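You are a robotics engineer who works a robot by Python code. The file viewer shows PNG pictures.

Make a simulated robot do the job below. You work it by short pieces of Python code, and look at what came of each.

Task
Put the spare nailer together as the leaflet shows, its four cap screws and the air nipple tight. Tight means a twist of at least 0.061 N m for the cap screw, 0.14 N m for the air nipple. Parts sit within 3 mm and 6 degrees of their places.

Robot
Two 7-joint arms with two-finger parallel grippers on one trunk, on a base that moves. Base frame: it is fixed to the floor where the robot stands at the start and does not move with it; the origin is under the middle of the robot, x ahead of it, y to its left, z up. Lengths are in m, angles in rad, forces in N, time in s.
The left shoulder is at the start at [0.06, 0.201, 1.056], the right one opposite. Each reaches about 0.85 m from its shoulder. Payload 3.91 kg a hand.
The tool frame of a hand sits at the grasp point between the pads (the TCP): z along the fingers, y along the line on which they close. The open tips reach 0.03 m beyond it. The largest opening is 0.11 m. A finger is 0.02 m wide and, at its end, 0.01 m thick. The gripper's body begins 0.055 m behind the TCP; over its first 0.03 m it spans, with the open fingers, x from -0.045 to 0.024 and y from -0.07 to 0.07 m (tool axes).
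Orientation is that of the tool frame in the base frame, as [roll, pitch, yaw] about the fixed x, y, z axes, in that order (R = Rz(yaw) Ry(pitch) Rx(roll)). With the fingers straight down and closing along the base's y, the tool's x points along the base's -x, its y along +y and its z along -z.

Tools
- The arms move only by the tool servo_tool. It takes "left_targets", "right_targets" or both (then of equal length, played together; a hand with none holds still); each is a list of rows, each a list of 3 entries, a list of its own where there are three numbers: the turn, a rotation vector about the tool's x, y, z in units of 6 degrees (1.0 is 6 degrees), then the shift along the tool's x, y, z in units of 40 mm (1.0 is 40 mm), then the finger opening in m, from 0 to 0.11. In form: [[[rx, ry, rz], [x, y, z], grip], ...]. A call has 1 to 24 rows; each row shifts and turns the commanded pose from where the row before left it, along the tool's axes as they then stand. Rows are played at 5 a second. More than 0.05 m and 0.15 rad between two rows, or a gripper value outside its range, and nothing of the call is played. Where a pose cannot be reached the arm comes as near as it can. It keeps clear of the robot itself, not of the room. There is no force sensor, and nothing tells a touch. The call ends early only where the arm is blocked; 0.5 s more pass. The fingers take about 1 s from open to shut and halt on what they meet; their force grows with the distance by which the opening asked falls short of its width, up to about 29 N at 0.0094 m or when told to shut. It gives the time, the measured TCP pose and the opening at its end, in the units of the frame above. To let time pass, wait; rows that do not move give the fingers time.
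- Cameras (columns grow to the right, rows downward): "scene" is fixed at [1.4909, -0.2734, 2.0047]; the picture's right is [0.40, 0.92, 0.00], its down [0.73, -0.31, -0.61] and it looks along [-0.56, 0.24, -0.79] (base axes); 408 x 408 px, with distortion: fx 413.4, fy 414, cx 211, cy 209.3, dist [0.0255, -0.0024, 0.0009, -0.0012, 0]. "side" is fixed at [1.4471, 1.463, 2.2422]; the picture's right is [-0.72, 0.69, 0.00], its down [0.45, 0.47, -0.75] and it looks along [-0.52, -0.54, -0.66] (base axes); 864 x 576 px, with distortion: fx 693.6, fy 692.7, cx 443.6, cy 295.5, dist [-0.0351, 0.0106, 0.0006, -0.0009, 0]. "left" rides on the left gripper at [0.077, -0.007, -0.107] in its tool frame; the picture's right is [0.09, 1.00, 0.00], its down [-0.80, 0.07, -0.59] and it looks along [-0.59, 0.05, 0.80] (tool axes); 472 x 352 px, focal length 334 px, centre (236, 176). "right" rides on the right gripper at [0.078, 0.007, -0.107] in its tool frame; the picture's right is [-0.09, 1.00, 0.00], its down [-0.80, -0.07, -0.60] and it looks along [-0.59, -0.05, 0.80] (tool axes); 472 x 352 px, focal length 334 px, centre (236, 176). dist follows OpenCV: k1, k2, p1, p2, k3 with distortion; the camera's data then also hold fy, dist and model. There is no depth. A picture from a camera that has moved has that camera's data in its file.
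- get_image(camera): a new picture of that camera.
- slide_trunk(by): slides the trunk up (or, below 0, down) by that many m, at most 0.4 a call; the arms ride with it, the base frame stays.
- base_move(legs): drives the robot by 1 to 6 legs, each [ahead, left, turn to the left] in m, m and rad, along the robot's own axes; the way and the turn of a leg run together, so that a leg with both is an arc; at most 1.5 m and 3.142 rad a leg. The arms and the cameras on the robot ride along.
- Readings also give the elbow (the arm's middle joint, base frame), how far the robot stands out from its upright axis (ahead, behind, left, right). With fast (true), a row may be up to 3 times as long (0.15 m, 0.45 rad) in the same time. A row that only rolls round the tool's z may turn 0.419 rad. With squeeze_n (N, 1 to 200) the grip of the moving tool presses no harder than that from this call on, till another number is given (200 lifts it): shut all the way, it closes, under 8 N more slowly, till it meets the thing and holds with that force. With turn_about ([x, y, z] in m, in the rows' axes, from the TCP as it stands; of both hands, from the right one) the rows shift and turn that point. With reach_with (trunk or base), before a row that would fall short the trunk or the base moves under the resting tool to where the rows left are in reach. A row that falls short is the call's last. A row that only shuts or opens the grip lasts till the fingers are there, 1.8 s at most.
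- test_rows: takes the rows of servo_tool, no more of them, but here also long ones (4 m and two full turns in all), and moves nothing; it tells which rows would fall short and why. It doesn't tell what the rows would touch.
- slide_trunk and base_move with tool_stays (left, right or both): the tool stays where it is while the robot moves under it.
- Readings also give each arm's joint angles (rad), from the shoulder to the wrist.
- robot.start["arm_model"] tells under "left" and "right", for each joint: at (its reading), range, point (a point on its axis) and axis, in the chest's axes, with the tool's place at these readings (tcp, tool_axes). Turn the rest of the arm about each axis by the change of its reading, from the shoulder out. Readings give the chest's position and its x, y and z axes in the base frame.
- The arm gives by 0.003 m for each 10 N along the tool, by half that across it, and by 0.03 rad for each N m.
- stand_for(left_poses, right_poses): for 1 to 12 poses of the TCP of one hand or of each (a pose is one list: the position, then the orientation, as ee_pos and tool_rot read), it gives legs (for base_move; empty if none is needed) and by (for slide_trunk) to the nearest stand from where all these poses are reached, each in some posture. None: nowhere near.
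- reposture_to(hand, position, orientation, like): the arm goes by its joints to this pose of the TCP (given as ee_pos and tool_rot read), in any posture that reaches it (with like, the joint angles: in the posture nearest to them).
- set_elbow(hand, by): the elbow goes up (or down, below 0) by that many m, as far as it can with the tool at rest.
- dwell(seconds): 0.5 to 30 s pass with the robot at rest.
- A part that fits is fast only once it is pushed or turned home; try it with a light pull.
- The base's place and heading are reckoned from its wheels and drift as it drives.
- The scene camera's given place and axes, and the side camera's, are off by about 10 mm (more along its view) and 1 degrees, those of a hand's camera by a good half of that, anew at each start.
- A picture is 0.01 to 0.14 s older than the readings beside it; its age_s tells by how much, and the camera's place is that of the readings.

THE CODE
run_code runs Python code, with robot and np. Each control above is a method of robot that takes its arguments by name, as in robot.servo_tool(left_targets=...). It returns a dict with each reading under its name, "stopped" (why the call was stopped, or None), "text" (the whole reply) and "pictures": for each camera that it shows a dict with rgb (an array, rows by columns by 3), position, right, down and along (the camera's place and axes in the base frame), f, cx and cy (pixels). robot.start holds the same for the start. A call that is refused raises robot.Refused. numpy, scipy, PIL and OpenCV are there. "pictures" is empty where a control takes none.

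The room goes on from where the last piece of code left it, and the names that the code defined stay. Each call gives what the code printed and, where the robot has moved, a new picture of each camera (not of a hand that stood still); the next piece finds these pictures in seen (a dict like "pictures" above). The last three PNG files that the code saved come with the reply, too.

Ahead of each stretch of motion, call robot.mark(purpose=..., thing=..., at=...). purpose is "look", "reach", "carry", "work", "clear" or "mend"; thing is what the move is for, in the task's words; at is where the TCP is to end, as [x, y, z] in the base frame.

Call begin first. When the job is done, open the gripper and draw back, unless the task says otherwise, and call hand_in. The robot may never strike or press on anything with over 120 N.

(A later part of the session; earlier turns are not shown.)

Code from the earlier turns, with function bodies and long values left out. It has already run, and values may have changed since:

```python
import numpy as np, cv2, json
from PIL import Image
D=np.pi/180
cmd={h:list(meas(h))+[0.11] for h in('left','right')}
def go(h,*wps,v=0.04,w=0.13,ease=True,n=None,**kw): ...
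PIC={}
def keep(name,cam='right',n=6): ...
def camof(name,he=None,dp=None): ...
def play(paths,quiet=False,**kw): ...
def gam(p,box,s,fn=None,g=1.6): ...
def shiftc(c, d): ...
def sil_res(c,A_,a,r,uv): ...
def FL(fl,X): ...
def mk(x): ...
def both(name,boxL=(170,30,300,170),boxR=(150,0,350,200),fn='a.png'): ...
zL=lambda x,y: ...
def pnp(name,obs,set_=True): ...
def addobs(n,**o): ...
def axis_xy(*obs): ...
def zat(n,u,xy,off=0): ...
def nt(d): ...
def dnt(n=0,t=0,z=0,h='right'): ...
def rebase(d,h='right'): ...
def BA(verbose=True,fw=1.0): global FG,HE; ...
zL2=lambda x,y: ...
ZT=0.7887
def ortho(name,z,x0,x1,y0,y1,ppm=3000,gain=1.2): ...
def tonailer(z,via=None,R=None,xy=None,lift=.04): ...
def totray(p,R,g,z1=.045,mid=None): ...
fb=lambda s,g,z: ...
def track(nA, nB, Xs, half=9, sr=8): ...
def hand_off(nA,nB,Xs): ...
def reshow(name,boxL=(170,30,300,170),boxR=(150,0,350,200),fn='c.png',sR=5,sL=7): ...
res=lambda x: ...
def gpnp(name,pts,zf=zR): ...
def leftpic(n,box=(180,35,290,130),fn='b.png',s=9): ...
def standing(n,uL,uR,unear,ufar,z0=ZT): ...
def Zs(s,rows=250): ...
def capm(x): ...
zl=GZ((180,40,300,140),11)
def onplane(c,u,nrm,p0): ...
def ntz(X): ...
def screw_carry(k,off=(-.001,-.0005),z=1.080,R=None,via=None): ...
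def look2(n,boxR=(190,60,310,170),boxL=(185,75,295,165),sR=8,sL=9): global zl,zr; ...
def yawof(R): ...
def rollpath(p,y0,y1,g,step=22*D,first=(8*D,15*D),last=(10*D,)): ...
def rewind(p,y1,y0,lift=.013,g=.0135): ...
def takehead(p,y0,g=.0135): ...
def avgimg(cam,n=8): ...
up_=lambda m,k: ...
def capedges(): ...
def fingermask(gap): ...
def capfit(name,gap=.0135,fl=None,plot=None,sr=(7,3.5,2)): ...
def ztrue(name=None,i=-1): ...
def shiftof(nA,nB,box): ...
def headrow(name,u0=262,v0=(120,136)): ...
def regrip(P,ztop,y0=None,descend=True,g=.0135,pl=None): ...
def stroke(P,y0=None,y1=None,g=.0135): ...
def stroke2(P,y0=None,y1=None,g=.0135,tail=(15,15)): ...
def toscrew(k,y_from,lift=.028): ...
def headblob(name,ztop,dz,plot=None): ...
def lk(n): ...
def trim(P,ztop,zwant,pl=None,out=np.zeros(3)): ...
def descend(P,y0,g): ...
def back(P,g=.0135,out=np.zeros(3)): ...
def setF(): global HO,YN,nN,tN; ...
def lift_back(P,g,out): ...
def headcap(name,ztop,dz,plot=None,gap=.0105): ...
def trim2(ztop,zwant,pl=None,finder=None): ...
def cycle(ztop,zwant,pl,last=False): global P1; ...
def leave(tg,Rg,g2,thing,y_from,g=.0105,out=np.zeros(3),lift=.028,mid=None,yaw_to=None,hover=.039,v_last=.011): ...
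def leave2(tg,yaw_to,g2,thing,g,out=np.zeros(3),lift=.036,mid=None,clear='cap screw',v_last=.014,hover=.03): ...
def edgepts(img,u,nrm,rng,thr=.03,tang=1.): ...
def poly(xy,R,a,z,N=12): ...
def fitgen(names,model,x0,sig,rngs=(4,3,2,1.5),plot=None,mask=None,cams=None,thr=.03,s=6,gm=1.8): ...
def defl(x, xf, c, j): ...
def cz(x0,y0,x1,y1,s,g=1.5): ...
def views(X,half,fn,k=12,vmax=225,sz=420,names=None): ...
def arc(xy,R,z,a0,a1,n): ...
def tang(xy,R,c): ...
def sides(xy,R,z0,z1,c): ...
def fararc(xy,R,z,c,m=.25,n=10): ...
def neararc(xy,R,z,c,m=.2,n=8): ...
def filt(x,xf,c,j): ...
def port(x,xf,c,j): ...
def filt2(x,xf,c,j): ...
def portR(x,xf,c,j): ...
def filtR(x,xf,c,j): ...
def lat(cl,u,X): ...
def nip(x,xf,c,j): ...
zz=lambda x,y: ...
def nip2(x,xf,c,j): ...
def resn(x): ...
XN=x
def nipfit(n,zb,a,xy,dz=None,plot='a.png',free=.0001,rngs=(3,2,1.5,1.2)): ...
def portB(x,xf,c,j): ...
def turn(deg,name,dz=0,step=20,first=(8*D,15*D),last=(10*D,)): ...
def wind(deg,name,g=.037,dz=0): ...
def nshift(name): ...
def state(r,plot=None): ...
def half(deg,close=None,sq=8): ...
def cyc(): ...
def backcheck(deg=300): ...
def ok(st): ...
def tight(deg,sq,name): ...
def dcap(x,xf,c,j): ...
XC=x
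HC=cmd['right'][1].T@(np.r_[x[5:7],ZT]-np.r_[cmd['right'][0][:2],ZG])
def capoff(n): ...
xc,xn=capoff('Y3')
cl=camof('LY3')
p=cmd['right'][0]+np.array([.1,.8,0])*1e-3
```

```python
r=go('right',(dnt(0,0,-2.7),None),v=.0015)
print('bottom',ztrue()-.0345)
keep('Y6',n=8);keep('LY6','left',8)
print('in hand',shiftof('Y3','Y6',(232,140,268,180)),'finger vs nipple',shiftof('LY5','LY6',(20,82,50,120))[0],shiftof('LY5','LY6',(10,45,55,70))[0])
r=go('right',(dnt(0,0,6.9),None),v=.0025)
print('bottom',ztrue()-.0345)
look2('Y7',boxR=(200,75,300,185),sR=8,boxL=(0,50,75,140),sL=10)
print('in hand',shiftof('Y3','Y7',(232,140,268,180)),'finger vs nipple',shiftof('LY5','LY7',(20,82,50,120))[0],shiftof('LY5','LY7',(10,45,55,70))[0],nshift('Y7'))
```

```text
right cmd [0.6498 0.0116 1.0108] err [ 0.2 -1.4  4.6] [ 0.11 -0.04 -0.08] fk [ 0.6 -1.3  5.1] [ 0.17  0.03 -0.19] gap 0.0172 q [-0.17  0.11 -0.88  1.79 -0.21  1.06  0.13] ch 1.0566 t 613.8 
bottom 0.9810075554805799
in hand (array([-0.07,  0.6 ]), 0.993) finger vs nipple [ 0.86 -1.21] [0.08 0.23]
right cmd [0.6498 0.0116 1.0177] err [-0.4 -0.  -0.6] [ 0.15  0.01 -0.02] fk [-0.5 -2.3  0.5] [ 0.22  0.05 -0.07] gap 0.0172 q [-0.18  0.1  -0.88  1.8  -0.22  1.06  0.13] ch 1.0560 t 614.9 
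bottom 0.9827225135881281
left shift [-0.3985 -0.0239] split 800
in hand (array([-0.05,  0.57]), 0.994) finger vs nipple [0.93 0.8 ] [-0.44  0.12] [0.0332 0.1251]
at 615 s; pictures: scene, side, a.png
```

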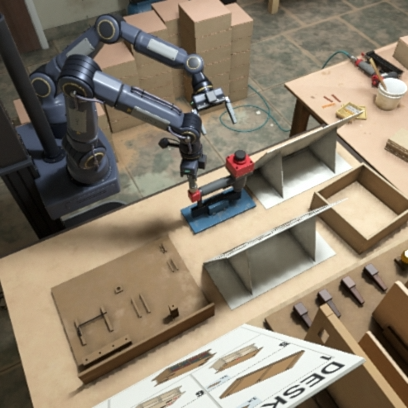

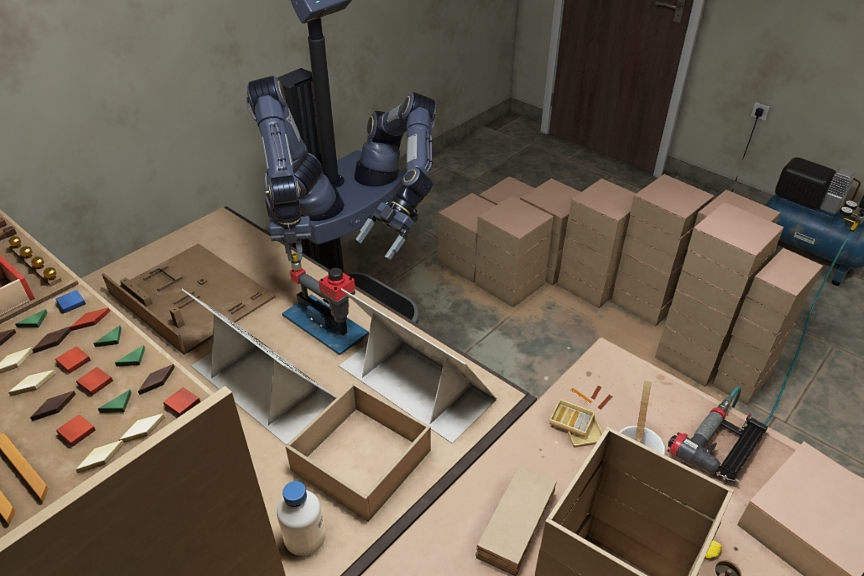

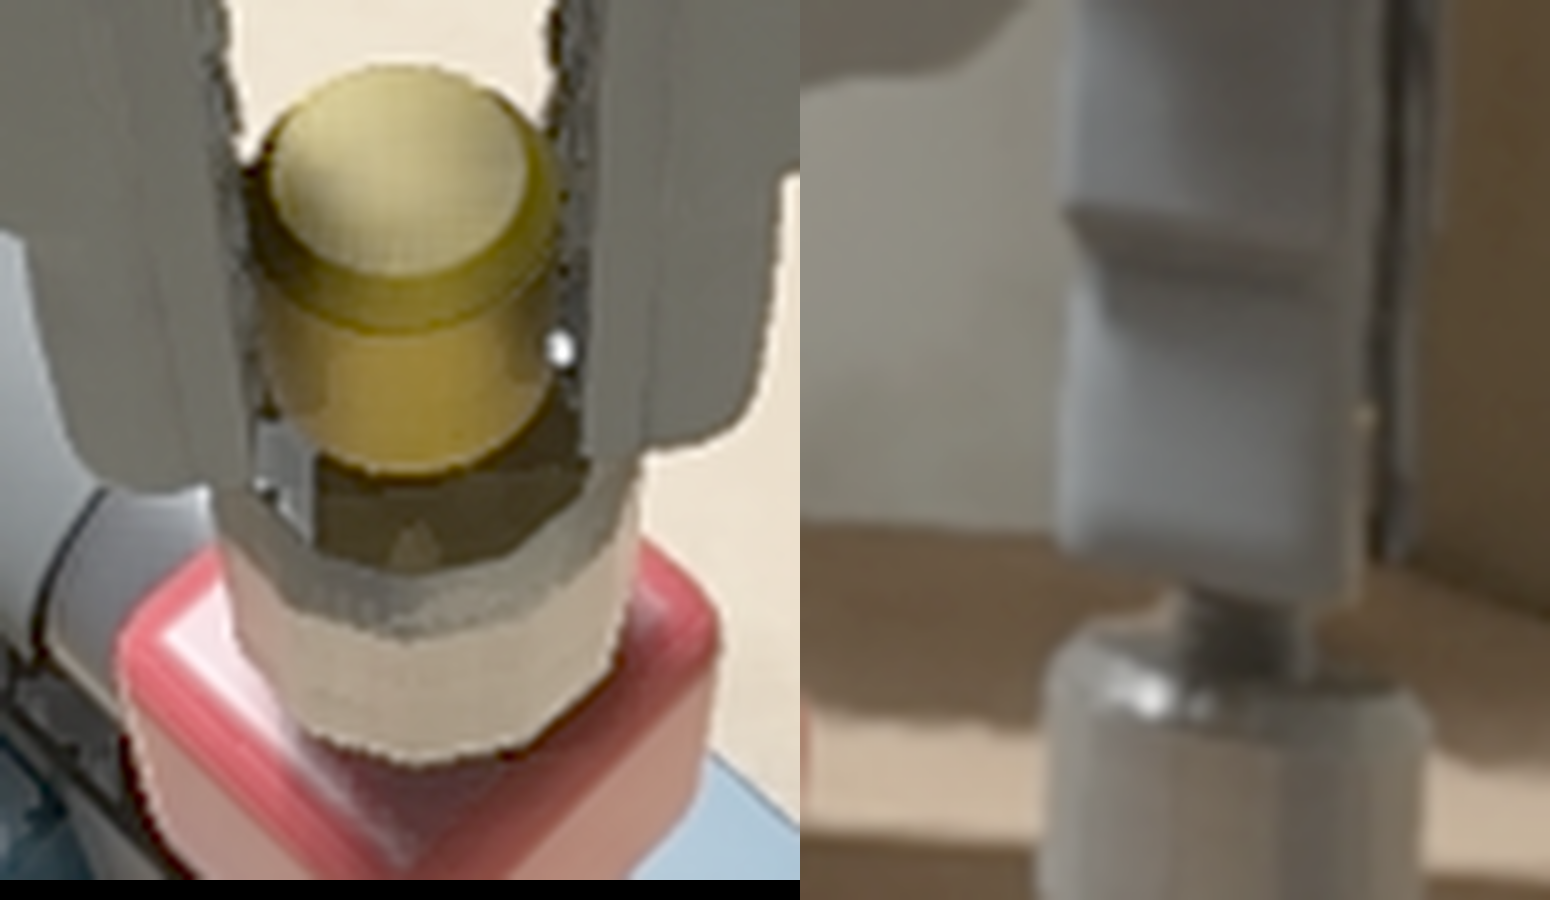

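```python
Image.fromarray(np.hstack([gam(PIC[n],(10,55,58,115),10,g=1.7) for n in ('LY1','LY5','LY6','LY7')])).save('a.png')
Image.fromarray(np.hstack([gam(PIC[n],(222,80,278,182),8,g=1.9) for n in ('Y4','Y5','Y6','Y7')])).save('b.png')
for n in ('Y3','Y4','Y5','Y6','Y7'):
    c=camof(n);p,R=PIC[n]['cmd'][:2];zb=p[2]-HC[2];h=zb-ZT;q=p+R@HC
    def m(x,xf,c,j):
        g=lambda x:np.r_[.00905,.00715,XC[2]+h+x[0],XC[3]+h+x[0],zb+x[0],x[1],x[2]]
        return dcap(g(x),g(xf),c,j)
    x=fitgen([n],m,[0,*q[:2]],[.003,.002,.002],rngs=(2,1.5,1.2),cams=[c]);print(n,R.T@(np.r_[x[1:3],zb+x[0]]-p)*1e3)
```

```text
n 78 inl 67
Y3 [-1.5486  0.2526 34.2695]
n 78 inl 68
Y4 [-1.0357  0.2758 33.5526]
n 78 inl 69
Y5 [-0.6883  0.3404 33.0195]
n 78 inl 69
Y6 [ 0.1626  0.3374 31.3187]
n 78 inl 67
Y7 [ 0.0872  0.3743 31.4803]
at 615 s; pictures: a.png, b.png
```

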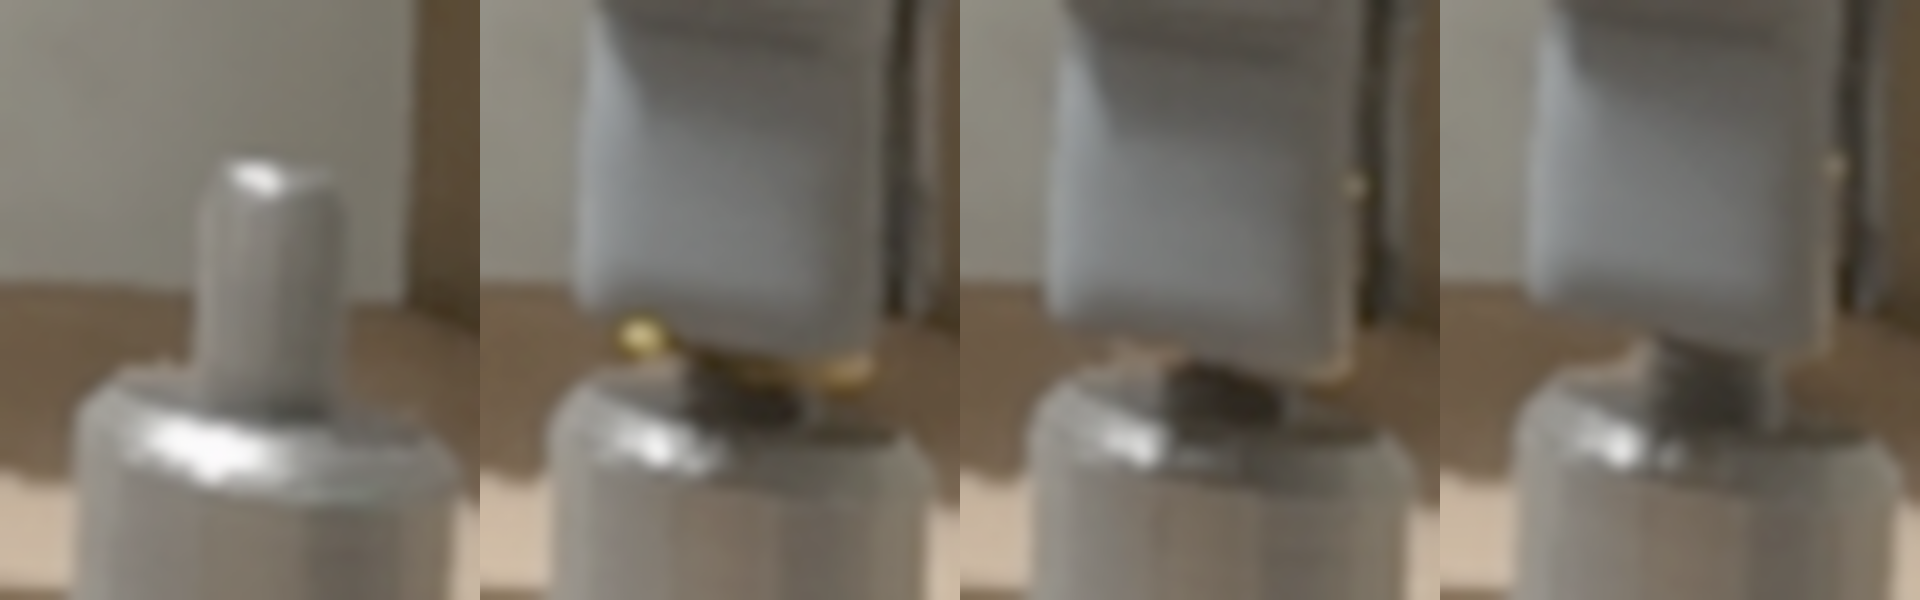

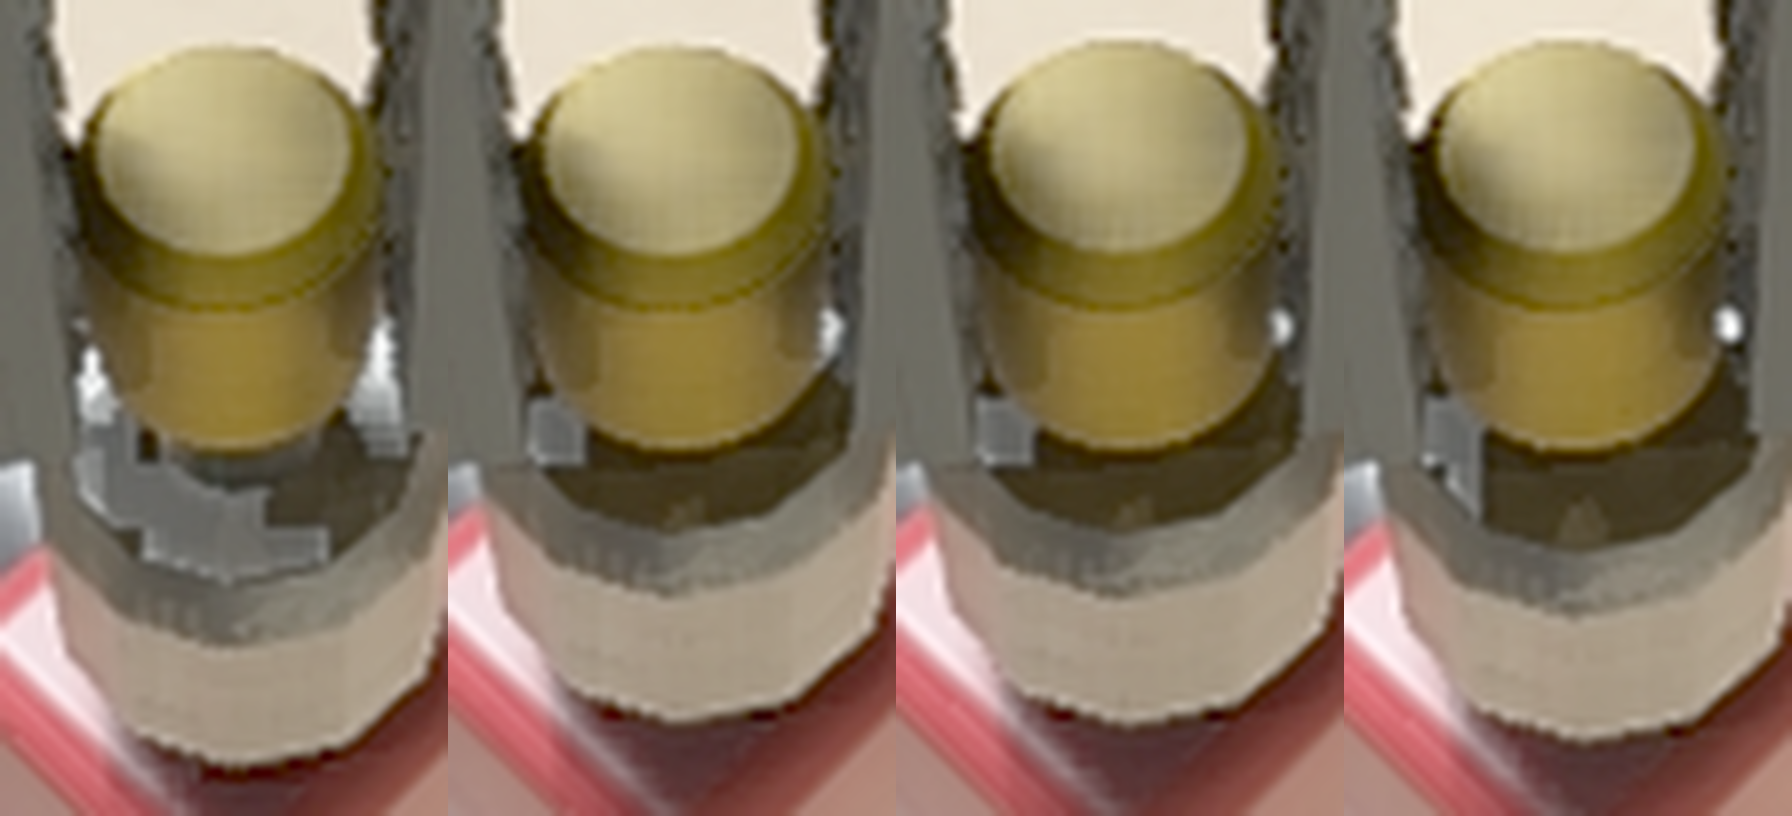

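```python
robot.mark(purpose='work',thing='dust cap',at=list(dnt(0,0,-7.6)))
p=cmd['right'][0]+np.array([-.15,-.1,0])*1e-3;R=cmd['right'][1]
pa=[(cmd['right'][0].copy(),R,0.)]+[(p+[0,0,-z*1e-3],R,0.) for z in (1.5,3.2,5,6.6,7.6,7.6,7.6)]
r=play({'right':pa},squeeze_n=200)
print('ztrue',ztrue(),'lag',(ztrue()-cmd['right'][0][2])*1e3)
look2('Y8',boxR=(200,75,300,185),sR=8,boxL=(0,50,75,140),sL=10)
print('in hand',shiftof('Y7','Y8',(232,140,268,180)),nshift('Y8'))
Image.fromarray(np.hstack([gam(PIC[n],(10,55,58,115),10,g=1.7) for n in ('LY5','LY6','LY7','LY8')])).save('b.png')
```

```text
right cmd [0.6497 0.0115 1.0101] err [-0.1 -0.2  4.3] [ 0.05  0.07 -0.02] fk [ 0.3 -0.9  4.5] [0.15 0.03 0.01] gap 0.017 q [-0.17  0.11 -0.88  1.8  -0.21  1.05  0.12] ch 1.0574 t 616.6 
ztrue 1.0147699893829412 lag 4.669989382941164
left shift [-0.2376  0.1665] split 800
in hand (array([ 0.06, -0.01]), 0.997) [ 0.2824 -0.0653]
at 617 s; pictures: scene, side, a.png, b.png
```

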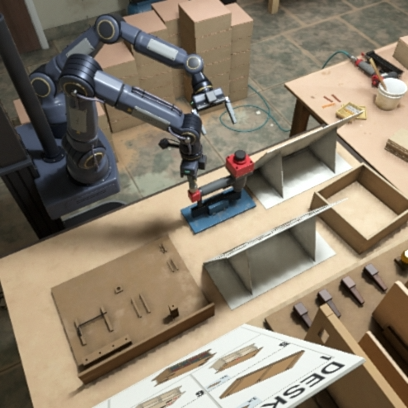

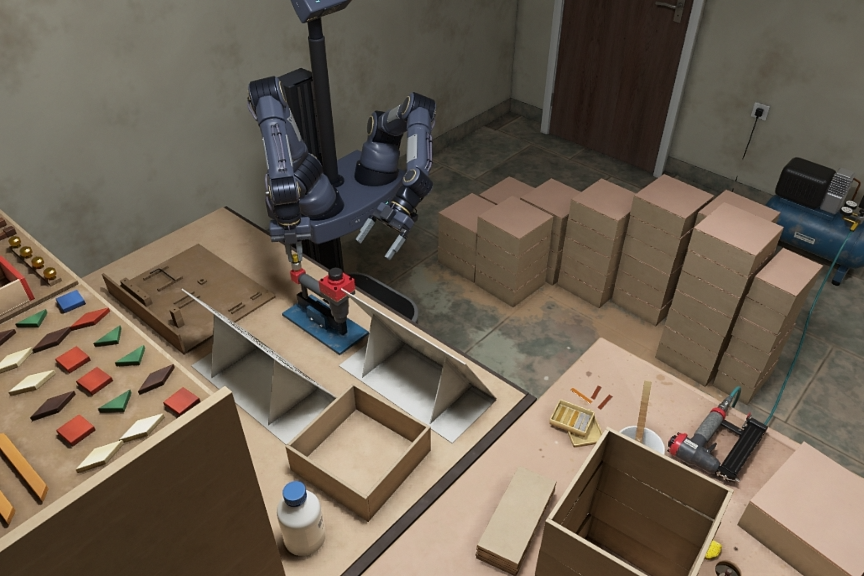

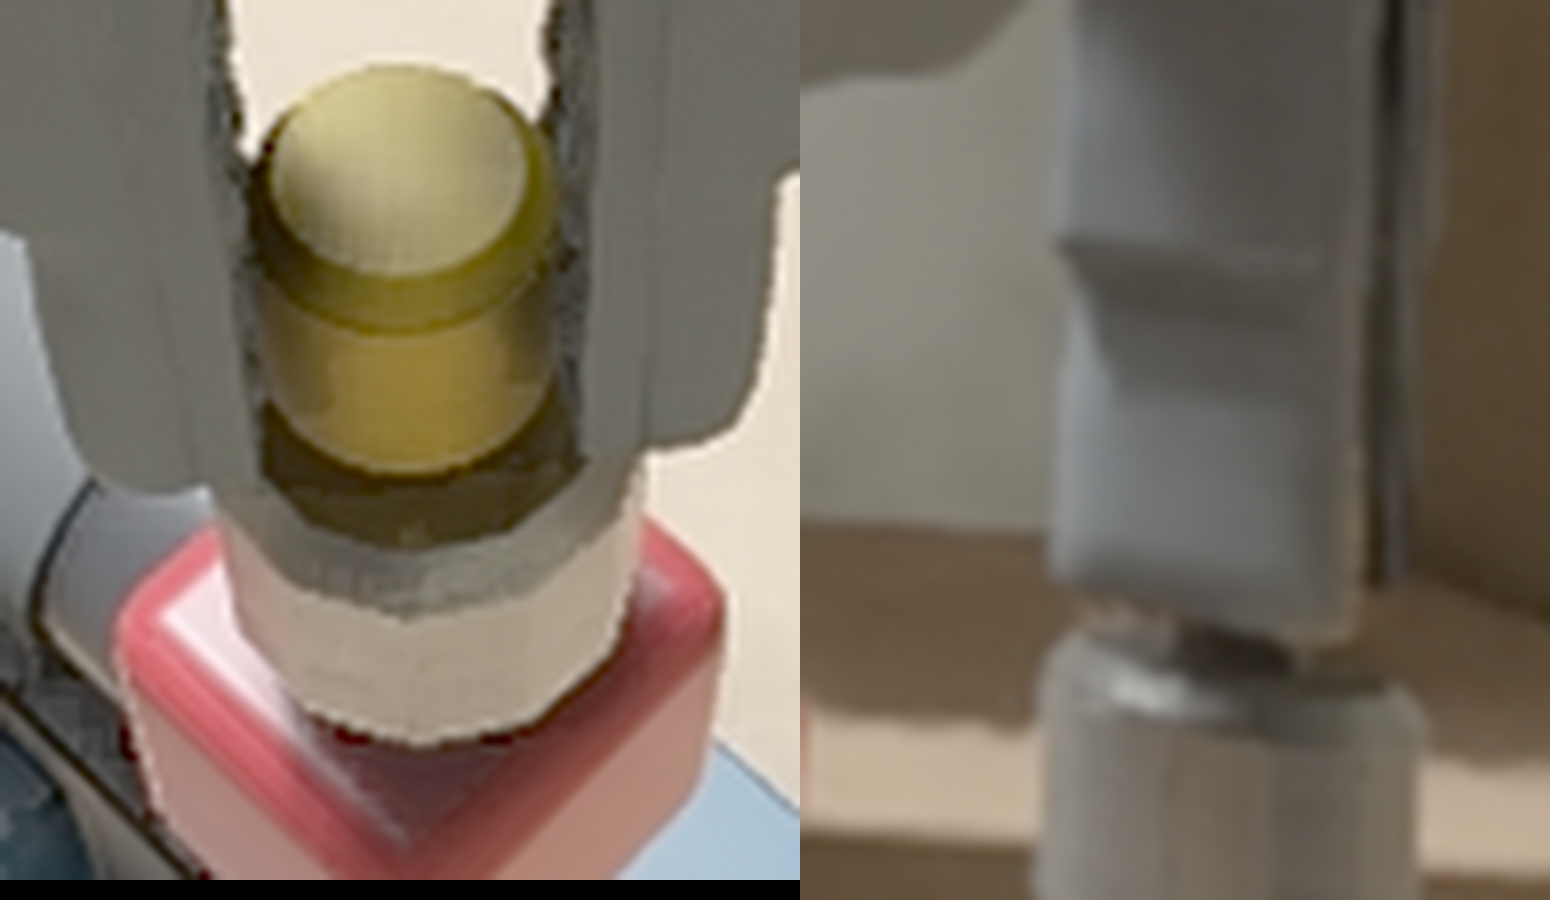

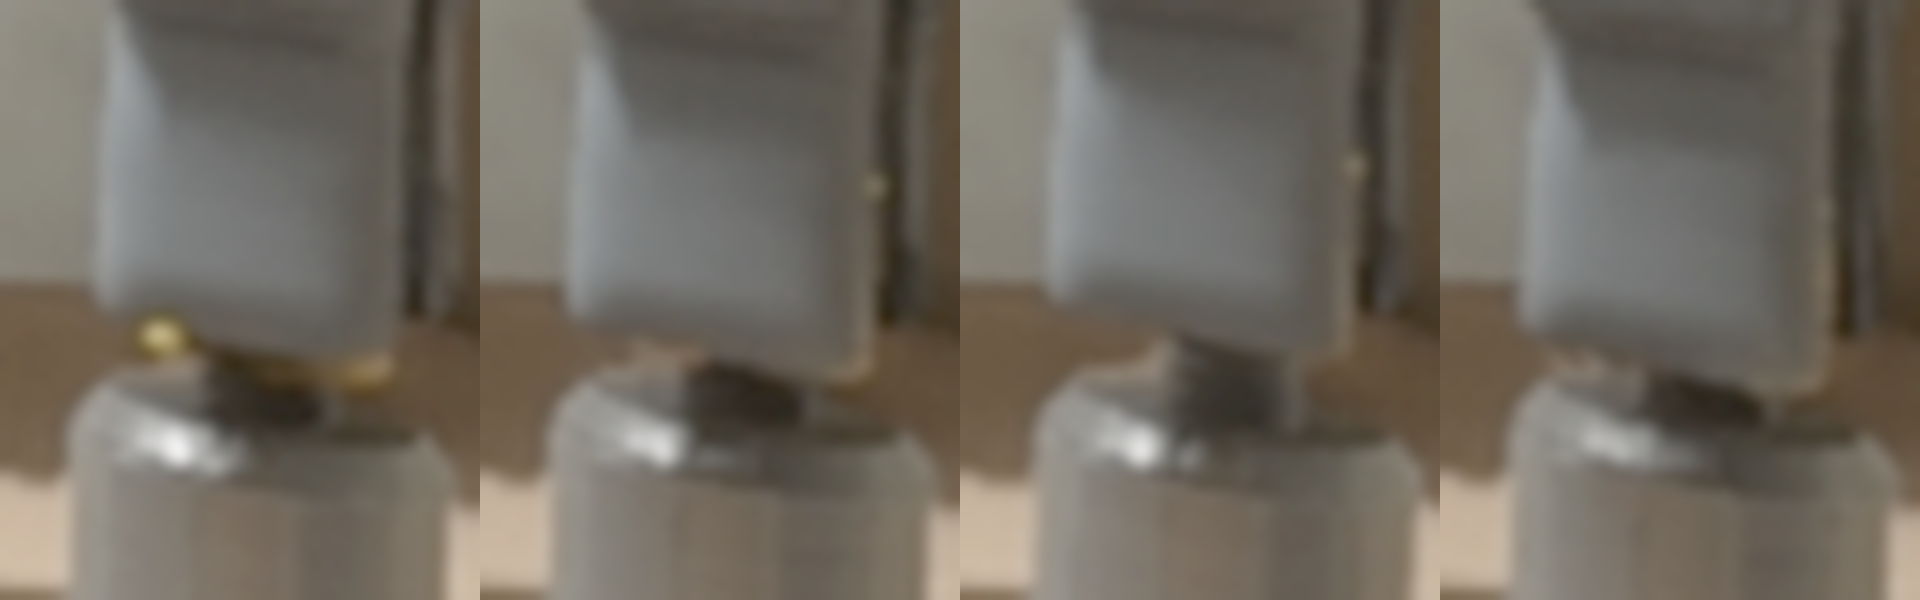

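```python
p=cmd['right'][0].copy();R=cmd['right'][1]
pa=[(p+[0,0,z*1e-3],R,0.) for z in (1.5,3.2,4.4)]
r=play({'right':pa},quiet=True)
p=cmd['right'][0].copy()
pa=[(p,R,0.),(p,R,0.)]+[(p+[0,0,z*1e-3],R,0.) for z in (1,2.5,4,5)]
r=play({'right':pa},squeeze_n=3)
print('ztrue',ztrue(),'lag',(ztrue()-cmd['right'][0][2])*1e3)
look2('Y9',boxR=(200,75,300,185),sR=8,boxL=(0,50,75,140),sL=10)
print('in hand',shiftof('Y8','Y9',(232,140,268,180)),nshift('Y9'))
Image.fromarray(np.hstack([gam(PIC[n],(10,55,58,115),10,g=1.7) for n in ('LY5','LY7','LY8','LY9')])).save('b.png')
```

```text
right cmd [0.6497 0.0115 1.0195] err [-0.2 -0.1 -0.2] [-0.08  0.08 -0.08] fk [ 0.2 -2.3  1.4] [ 0.06  0.04 -0.05] gap 0.0176 q [-0.18  0.1  -0.87  1.79 -0.22  1.08  0.14] ch 1.0559 t 619.0 
ztrue 1.0195824412944277 lag 0.08244129442780412
left shift [-0.43    0.0672] split 800
in hand (array([-0.11,  0.02]), 0.984) [0.0547 0.084 ]
at 619 s; pictures: scene, right, side, a.png, b.png
```

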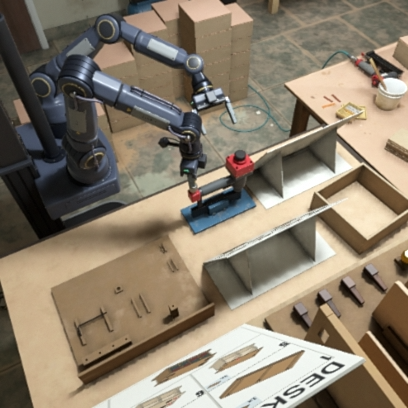

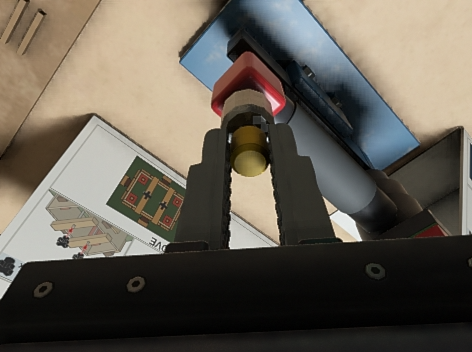

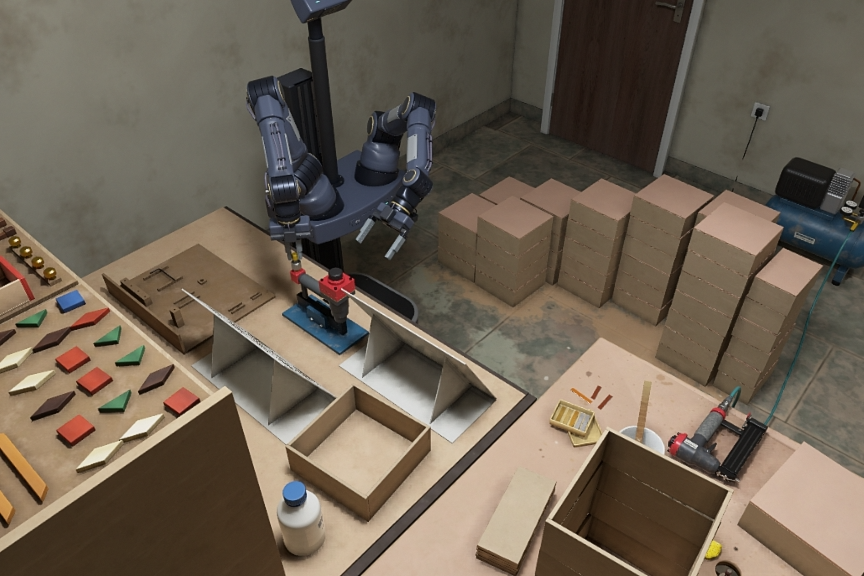

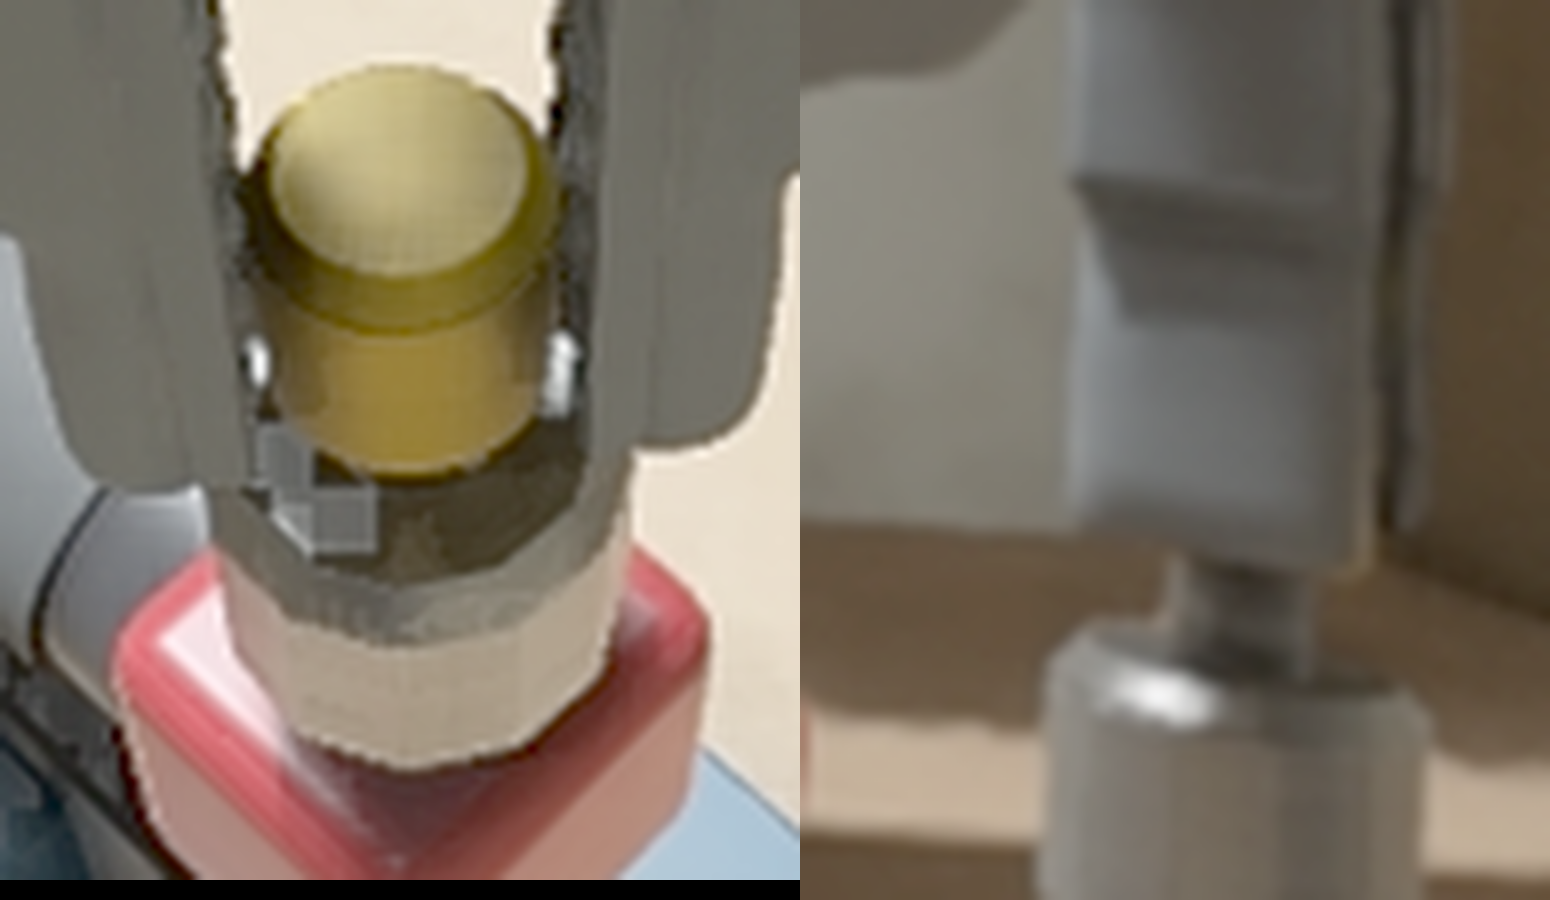

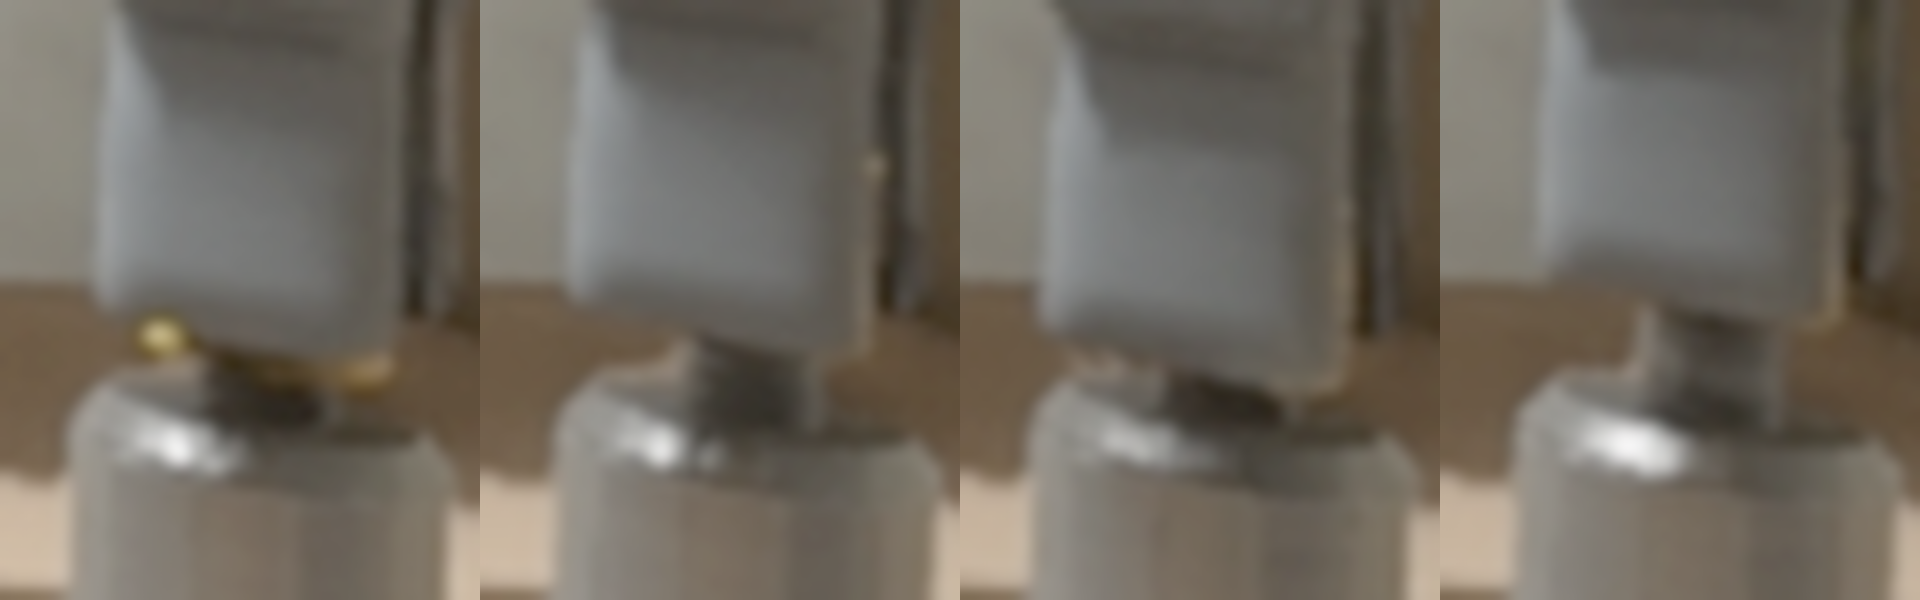

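```python
for n in ('Y3','Y4','Y5','Y6','Y7','Y8','Y9'):
    p=PIC[n]['cmd'][0]
    try:
        # finger's step edge, started from the commanded offset
        dy=(p[2]-PIC['Y6']['cmd'][0][2]-.0045)*1110 if n not in('Y5','Y6','Y8') else 0
        a=cv2.cvtColor(PIC['LY6']['rgb'],cv2.COLOR_RGB2GRAY).astype(np.float32);b=cv2.cvtColor(PIC['L'+n]['rgb'],cv2.COLOR_RGB2GRAY).astype(np.float32)
        x0,y0,x1,y1=(22,100,52,126);W=np.float32([[1,0,x0],[0,1,y0+dy]]);cc,W=cv2.findTransformECC(a[y0:y1,x0:x1].copy(),b,W,cv2.MOTION_TRANSLATION,(3,100,1e-6),None,1)
        f=W[:,2]-[x0,y0];s=shiftof('LY6','L'+n,(6,36,58,62))[0]
        print(n,'cmd z %.1f'%((p[2]-1)*1e3),'finger-nipple mm',np.round((f-s)/[1.35,1.11],2),round(cc,3),'nipple px',s,'in hand',shiftof('Y6',n,(234,142,266,178))[0])
    except Exception as e: print(n,e)
for n in ('Y5','Y6','Y8','Y9'):
    c=camof(n);p,R=PIC[n]['cmd'][:2]
    zt={'Y5':1.0164,'Y6':1.0155,'Y8':1.0148,'Y9':1.0196}[n];c=camof(n,dp=np.r_[0,0,zt-p[2],0,0,0])
    def m(x,xf,c,j):
        xy=x[:2];S=[];v=c[0][:2]-xf[:2]
        T=poly(xy,XN[0],x[2],.9777);M=poly(xy,XN[1],x[2],.9741);B=poly(xy,XN[1],x[2],.955)
        for k in range(12):
            an=xf[2]+(k+.5)*np.pi/6;cs=(v@[np.cos(an),np.sin(an)]-XN[1])/np.linalg.norm(v)
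            if cs>.3: S+=[(T[k],T[k+1]),(M[k],M[k+1])]
            if cs>.15: S.append((B[k],B[k+1]))
        return S
    y=fitgen([n],m,[.6503,.0125,16*D],[.003,.003,.03],rngs=(3,2,1.5,1.2),cams=[c]);print(n,'nipple in hand',np.round(R.T@np.r_[y[:2]-p[:2],0]*1e3,2))
```

```text
Y3 cmd z 37.8 finger-nipple mm [-2.74 24.5 ] 0.934 nipple px [-0.54 -0.03] in hand [ 0.07 -0.56]
Y4 cmd z 22.5 finger-nipple mm [-0.41  8.25] 0.996 nipple px [-0.35 -0.01] in hand [ 0.08 -0.55]
Y5 cmd z 13.5 finger-nipple mm [-0.73  1.19] 0.997 nipple px [ 0.07 -0.11] in hand [ 0.13 -0.54]
Y6 cmd z 10.8 finger-nipple mm [0. 0.] 1.0 nipple px [0. 0.] in hand [0. 0.]
Y7 cmd z 17.7 finger-nipple mm [0.36 1.98] 0.996 nipple px [-0.45 -0.17] in hand [ 0.05 -0.02]
Y8 cmd z 10.1 finger-nipple mm [ 0.42 -1.04] 0.997 nipple px [-0.02 -0.04] in hand [ 0.01 -0.01]
Y9 cmd z 19.5 finger-nipple mm [-0.15  5.  ] 0.994 nipple px [-0.48 -0.1 ] in hand [ 0.13 -0.05]
n 73 inl 68
Y5 nipple in hand [-0.76  0.17  0.  ]
n 74 inl 65
Y6 nipple in hand [-0.28  0.13  0.  ]
n 74 inl 67
Y8 nipple in hand [-0.17 -0.46  0.  ]
n 72 inl 70
Y9 nipple in hand [-0.34  0.12  0.  ]
at 619 s; pictures: none, as the robot has not moved
```

```python
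def depth(n):
    look2(n,boxR=(200,75,300,185),sR=8,boxL=(0,50,75,140),sL=10)
    a=cv2.cvtColor(PIC['LY6']['rgb'],cv2.COLOR_RGB2GRAY).astype(np.float32);b=cv2.cvtColor(PIC['L'+n]['rgb'],cv2.COLOR_RGB2GRAY).astype(np.float32)
    x0,y0,x1,y1=(22,100,52,126);W=np.float32([[1,0,x0],[0,1,y0]]);cc,W=cv2.findTransformECC(a[y0:y1,x0:x1].copy(),b,W,cv2.MOTION_TRANSLATION,(3,100,1e-6),None,1)
    f=W[:,2]-[x0,y0];s=shiftof('LY6','L'+n,(6,36,58,62))[0];d=(f-s)/[1.35,1.11]
    print(n,'cmd z %.1f'%((cmd['right'][0][2]-1)*1e3),'ztrue %.1f'%((ztrue()-1)*1e3),'finger-nipple mm',np.round(d,2),round(cc,3),'nipple px',s,'in hand',shiftof('Y6',n,(234,142,266,178))[0]);return d
robot.mark(purpose='work',thing='dust cap',at=[*cmd['right'][0][:2],1.0075])
p=cmd['right'][0].copy();R=cmd['right'][1]
pa=[(p,R,0.),(p,R,0.)]+[(np.r_[p[:2],z],R,0.) for z in (1.018,1.016,1.0142,1.013)]
r=play({'right':pa},squeeze_n=200);d=depth('Y10')
```

```text
right cmd [0.6497 0.0115 1.013 ] err [0.  0.7 1.8] [ 0.16 -0.07 -0.13] fk [-0.1 -2.1  2.1] [ 0.28  0.01 -0.19] gap 0.0168 q [-0.17  0.1  -0.87  1.8  -0.21  1.05  0.13] ch 1.0560 t 620.4 
left shift [-0.2307 -0.0019] split 800
Y10 cmd z 13.0 ztrue 14.5 finger-nipple mm [ 0.27 -0.94] 0.997 nipple px [-0.18 -0.11] in hand [ 0.01 -0.01]
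at 620 s; pictures: scene, right, side, a.png
```

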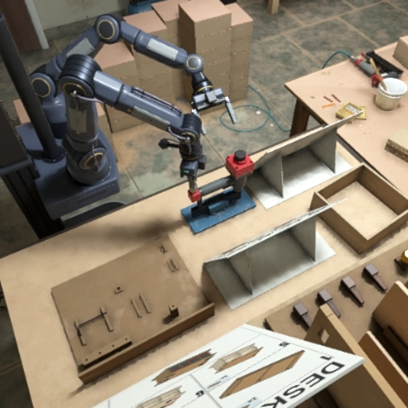

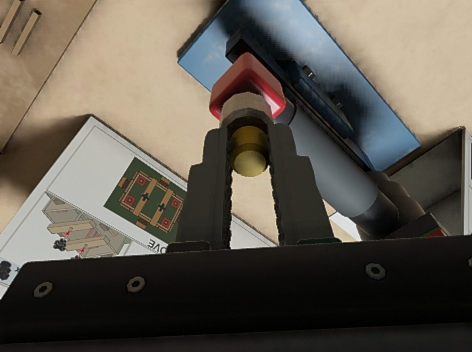

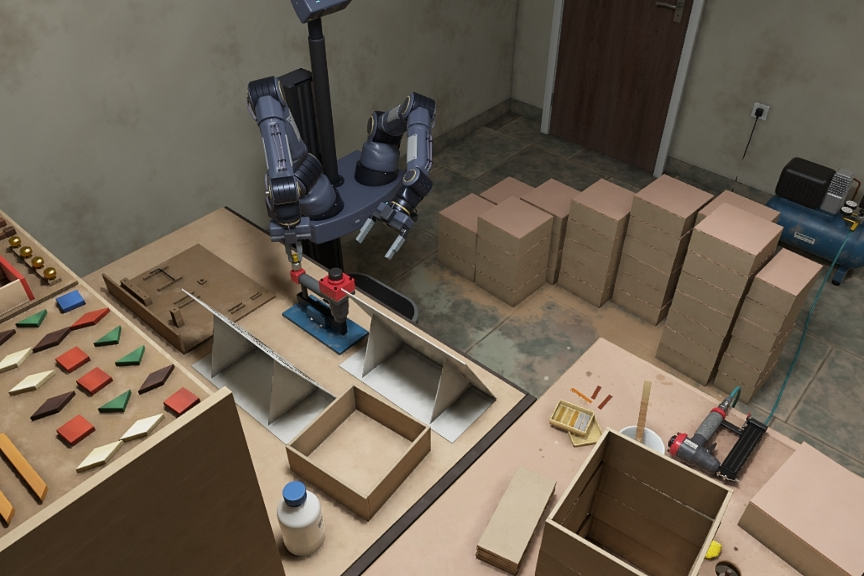

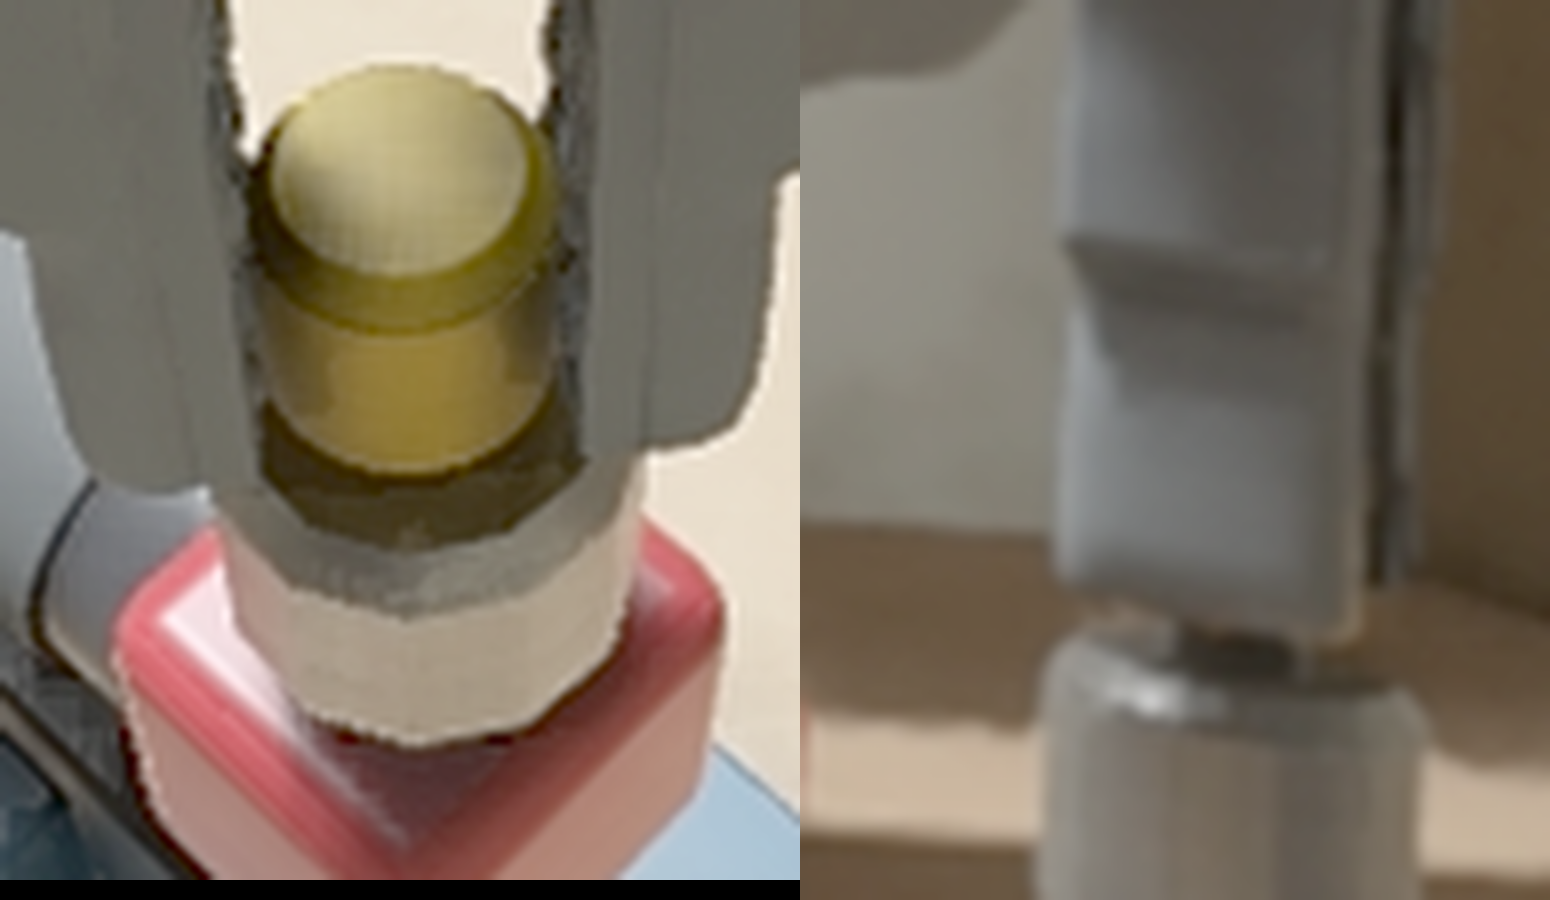

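```python
p=cmd['right'][0]+cmd['right'][1]@np.array([0,-.0007,0]);R=cmd['right'][1]
pa=[(np.r_[p[:2],z],R,0.) for z in (1.0134,1.0134,1.012,1.0103,1.0086,1.0072,1.0072)]
r=play({'right':pa});d=depth('Y11')
Image.fromarray(np.hstack([gam(PIC[n],(222,80,278,182),8,g=1.9) for n in ('Y6','Y9','Y10','Y11')])).save('b.png')
```

```text
right cmd [0.6502 0.0111 1.0072] err [-0.2  1.3  7.2] [ 0.32 -0.04 -0.13] fk [ 0.5 -0.4  6.7] [ 0.44  0.02 -0.09] gap 0.0168 q [-0.16  0.11 -0.87  1.8  -0.2   1.04  0.12] ch 1.0564 t 621.9 
left shift [ 0.0531 -0.1293] split 800
Y11 cmd z 7.2 ztrue 13.9 finger-nipple mm [ 0.52 -1.07] 0.995 nipple px [ 0.7  -0.08] in hand [-0.04  0.01]
at 622 s; pictures: scene, side, a.png, b.png
```

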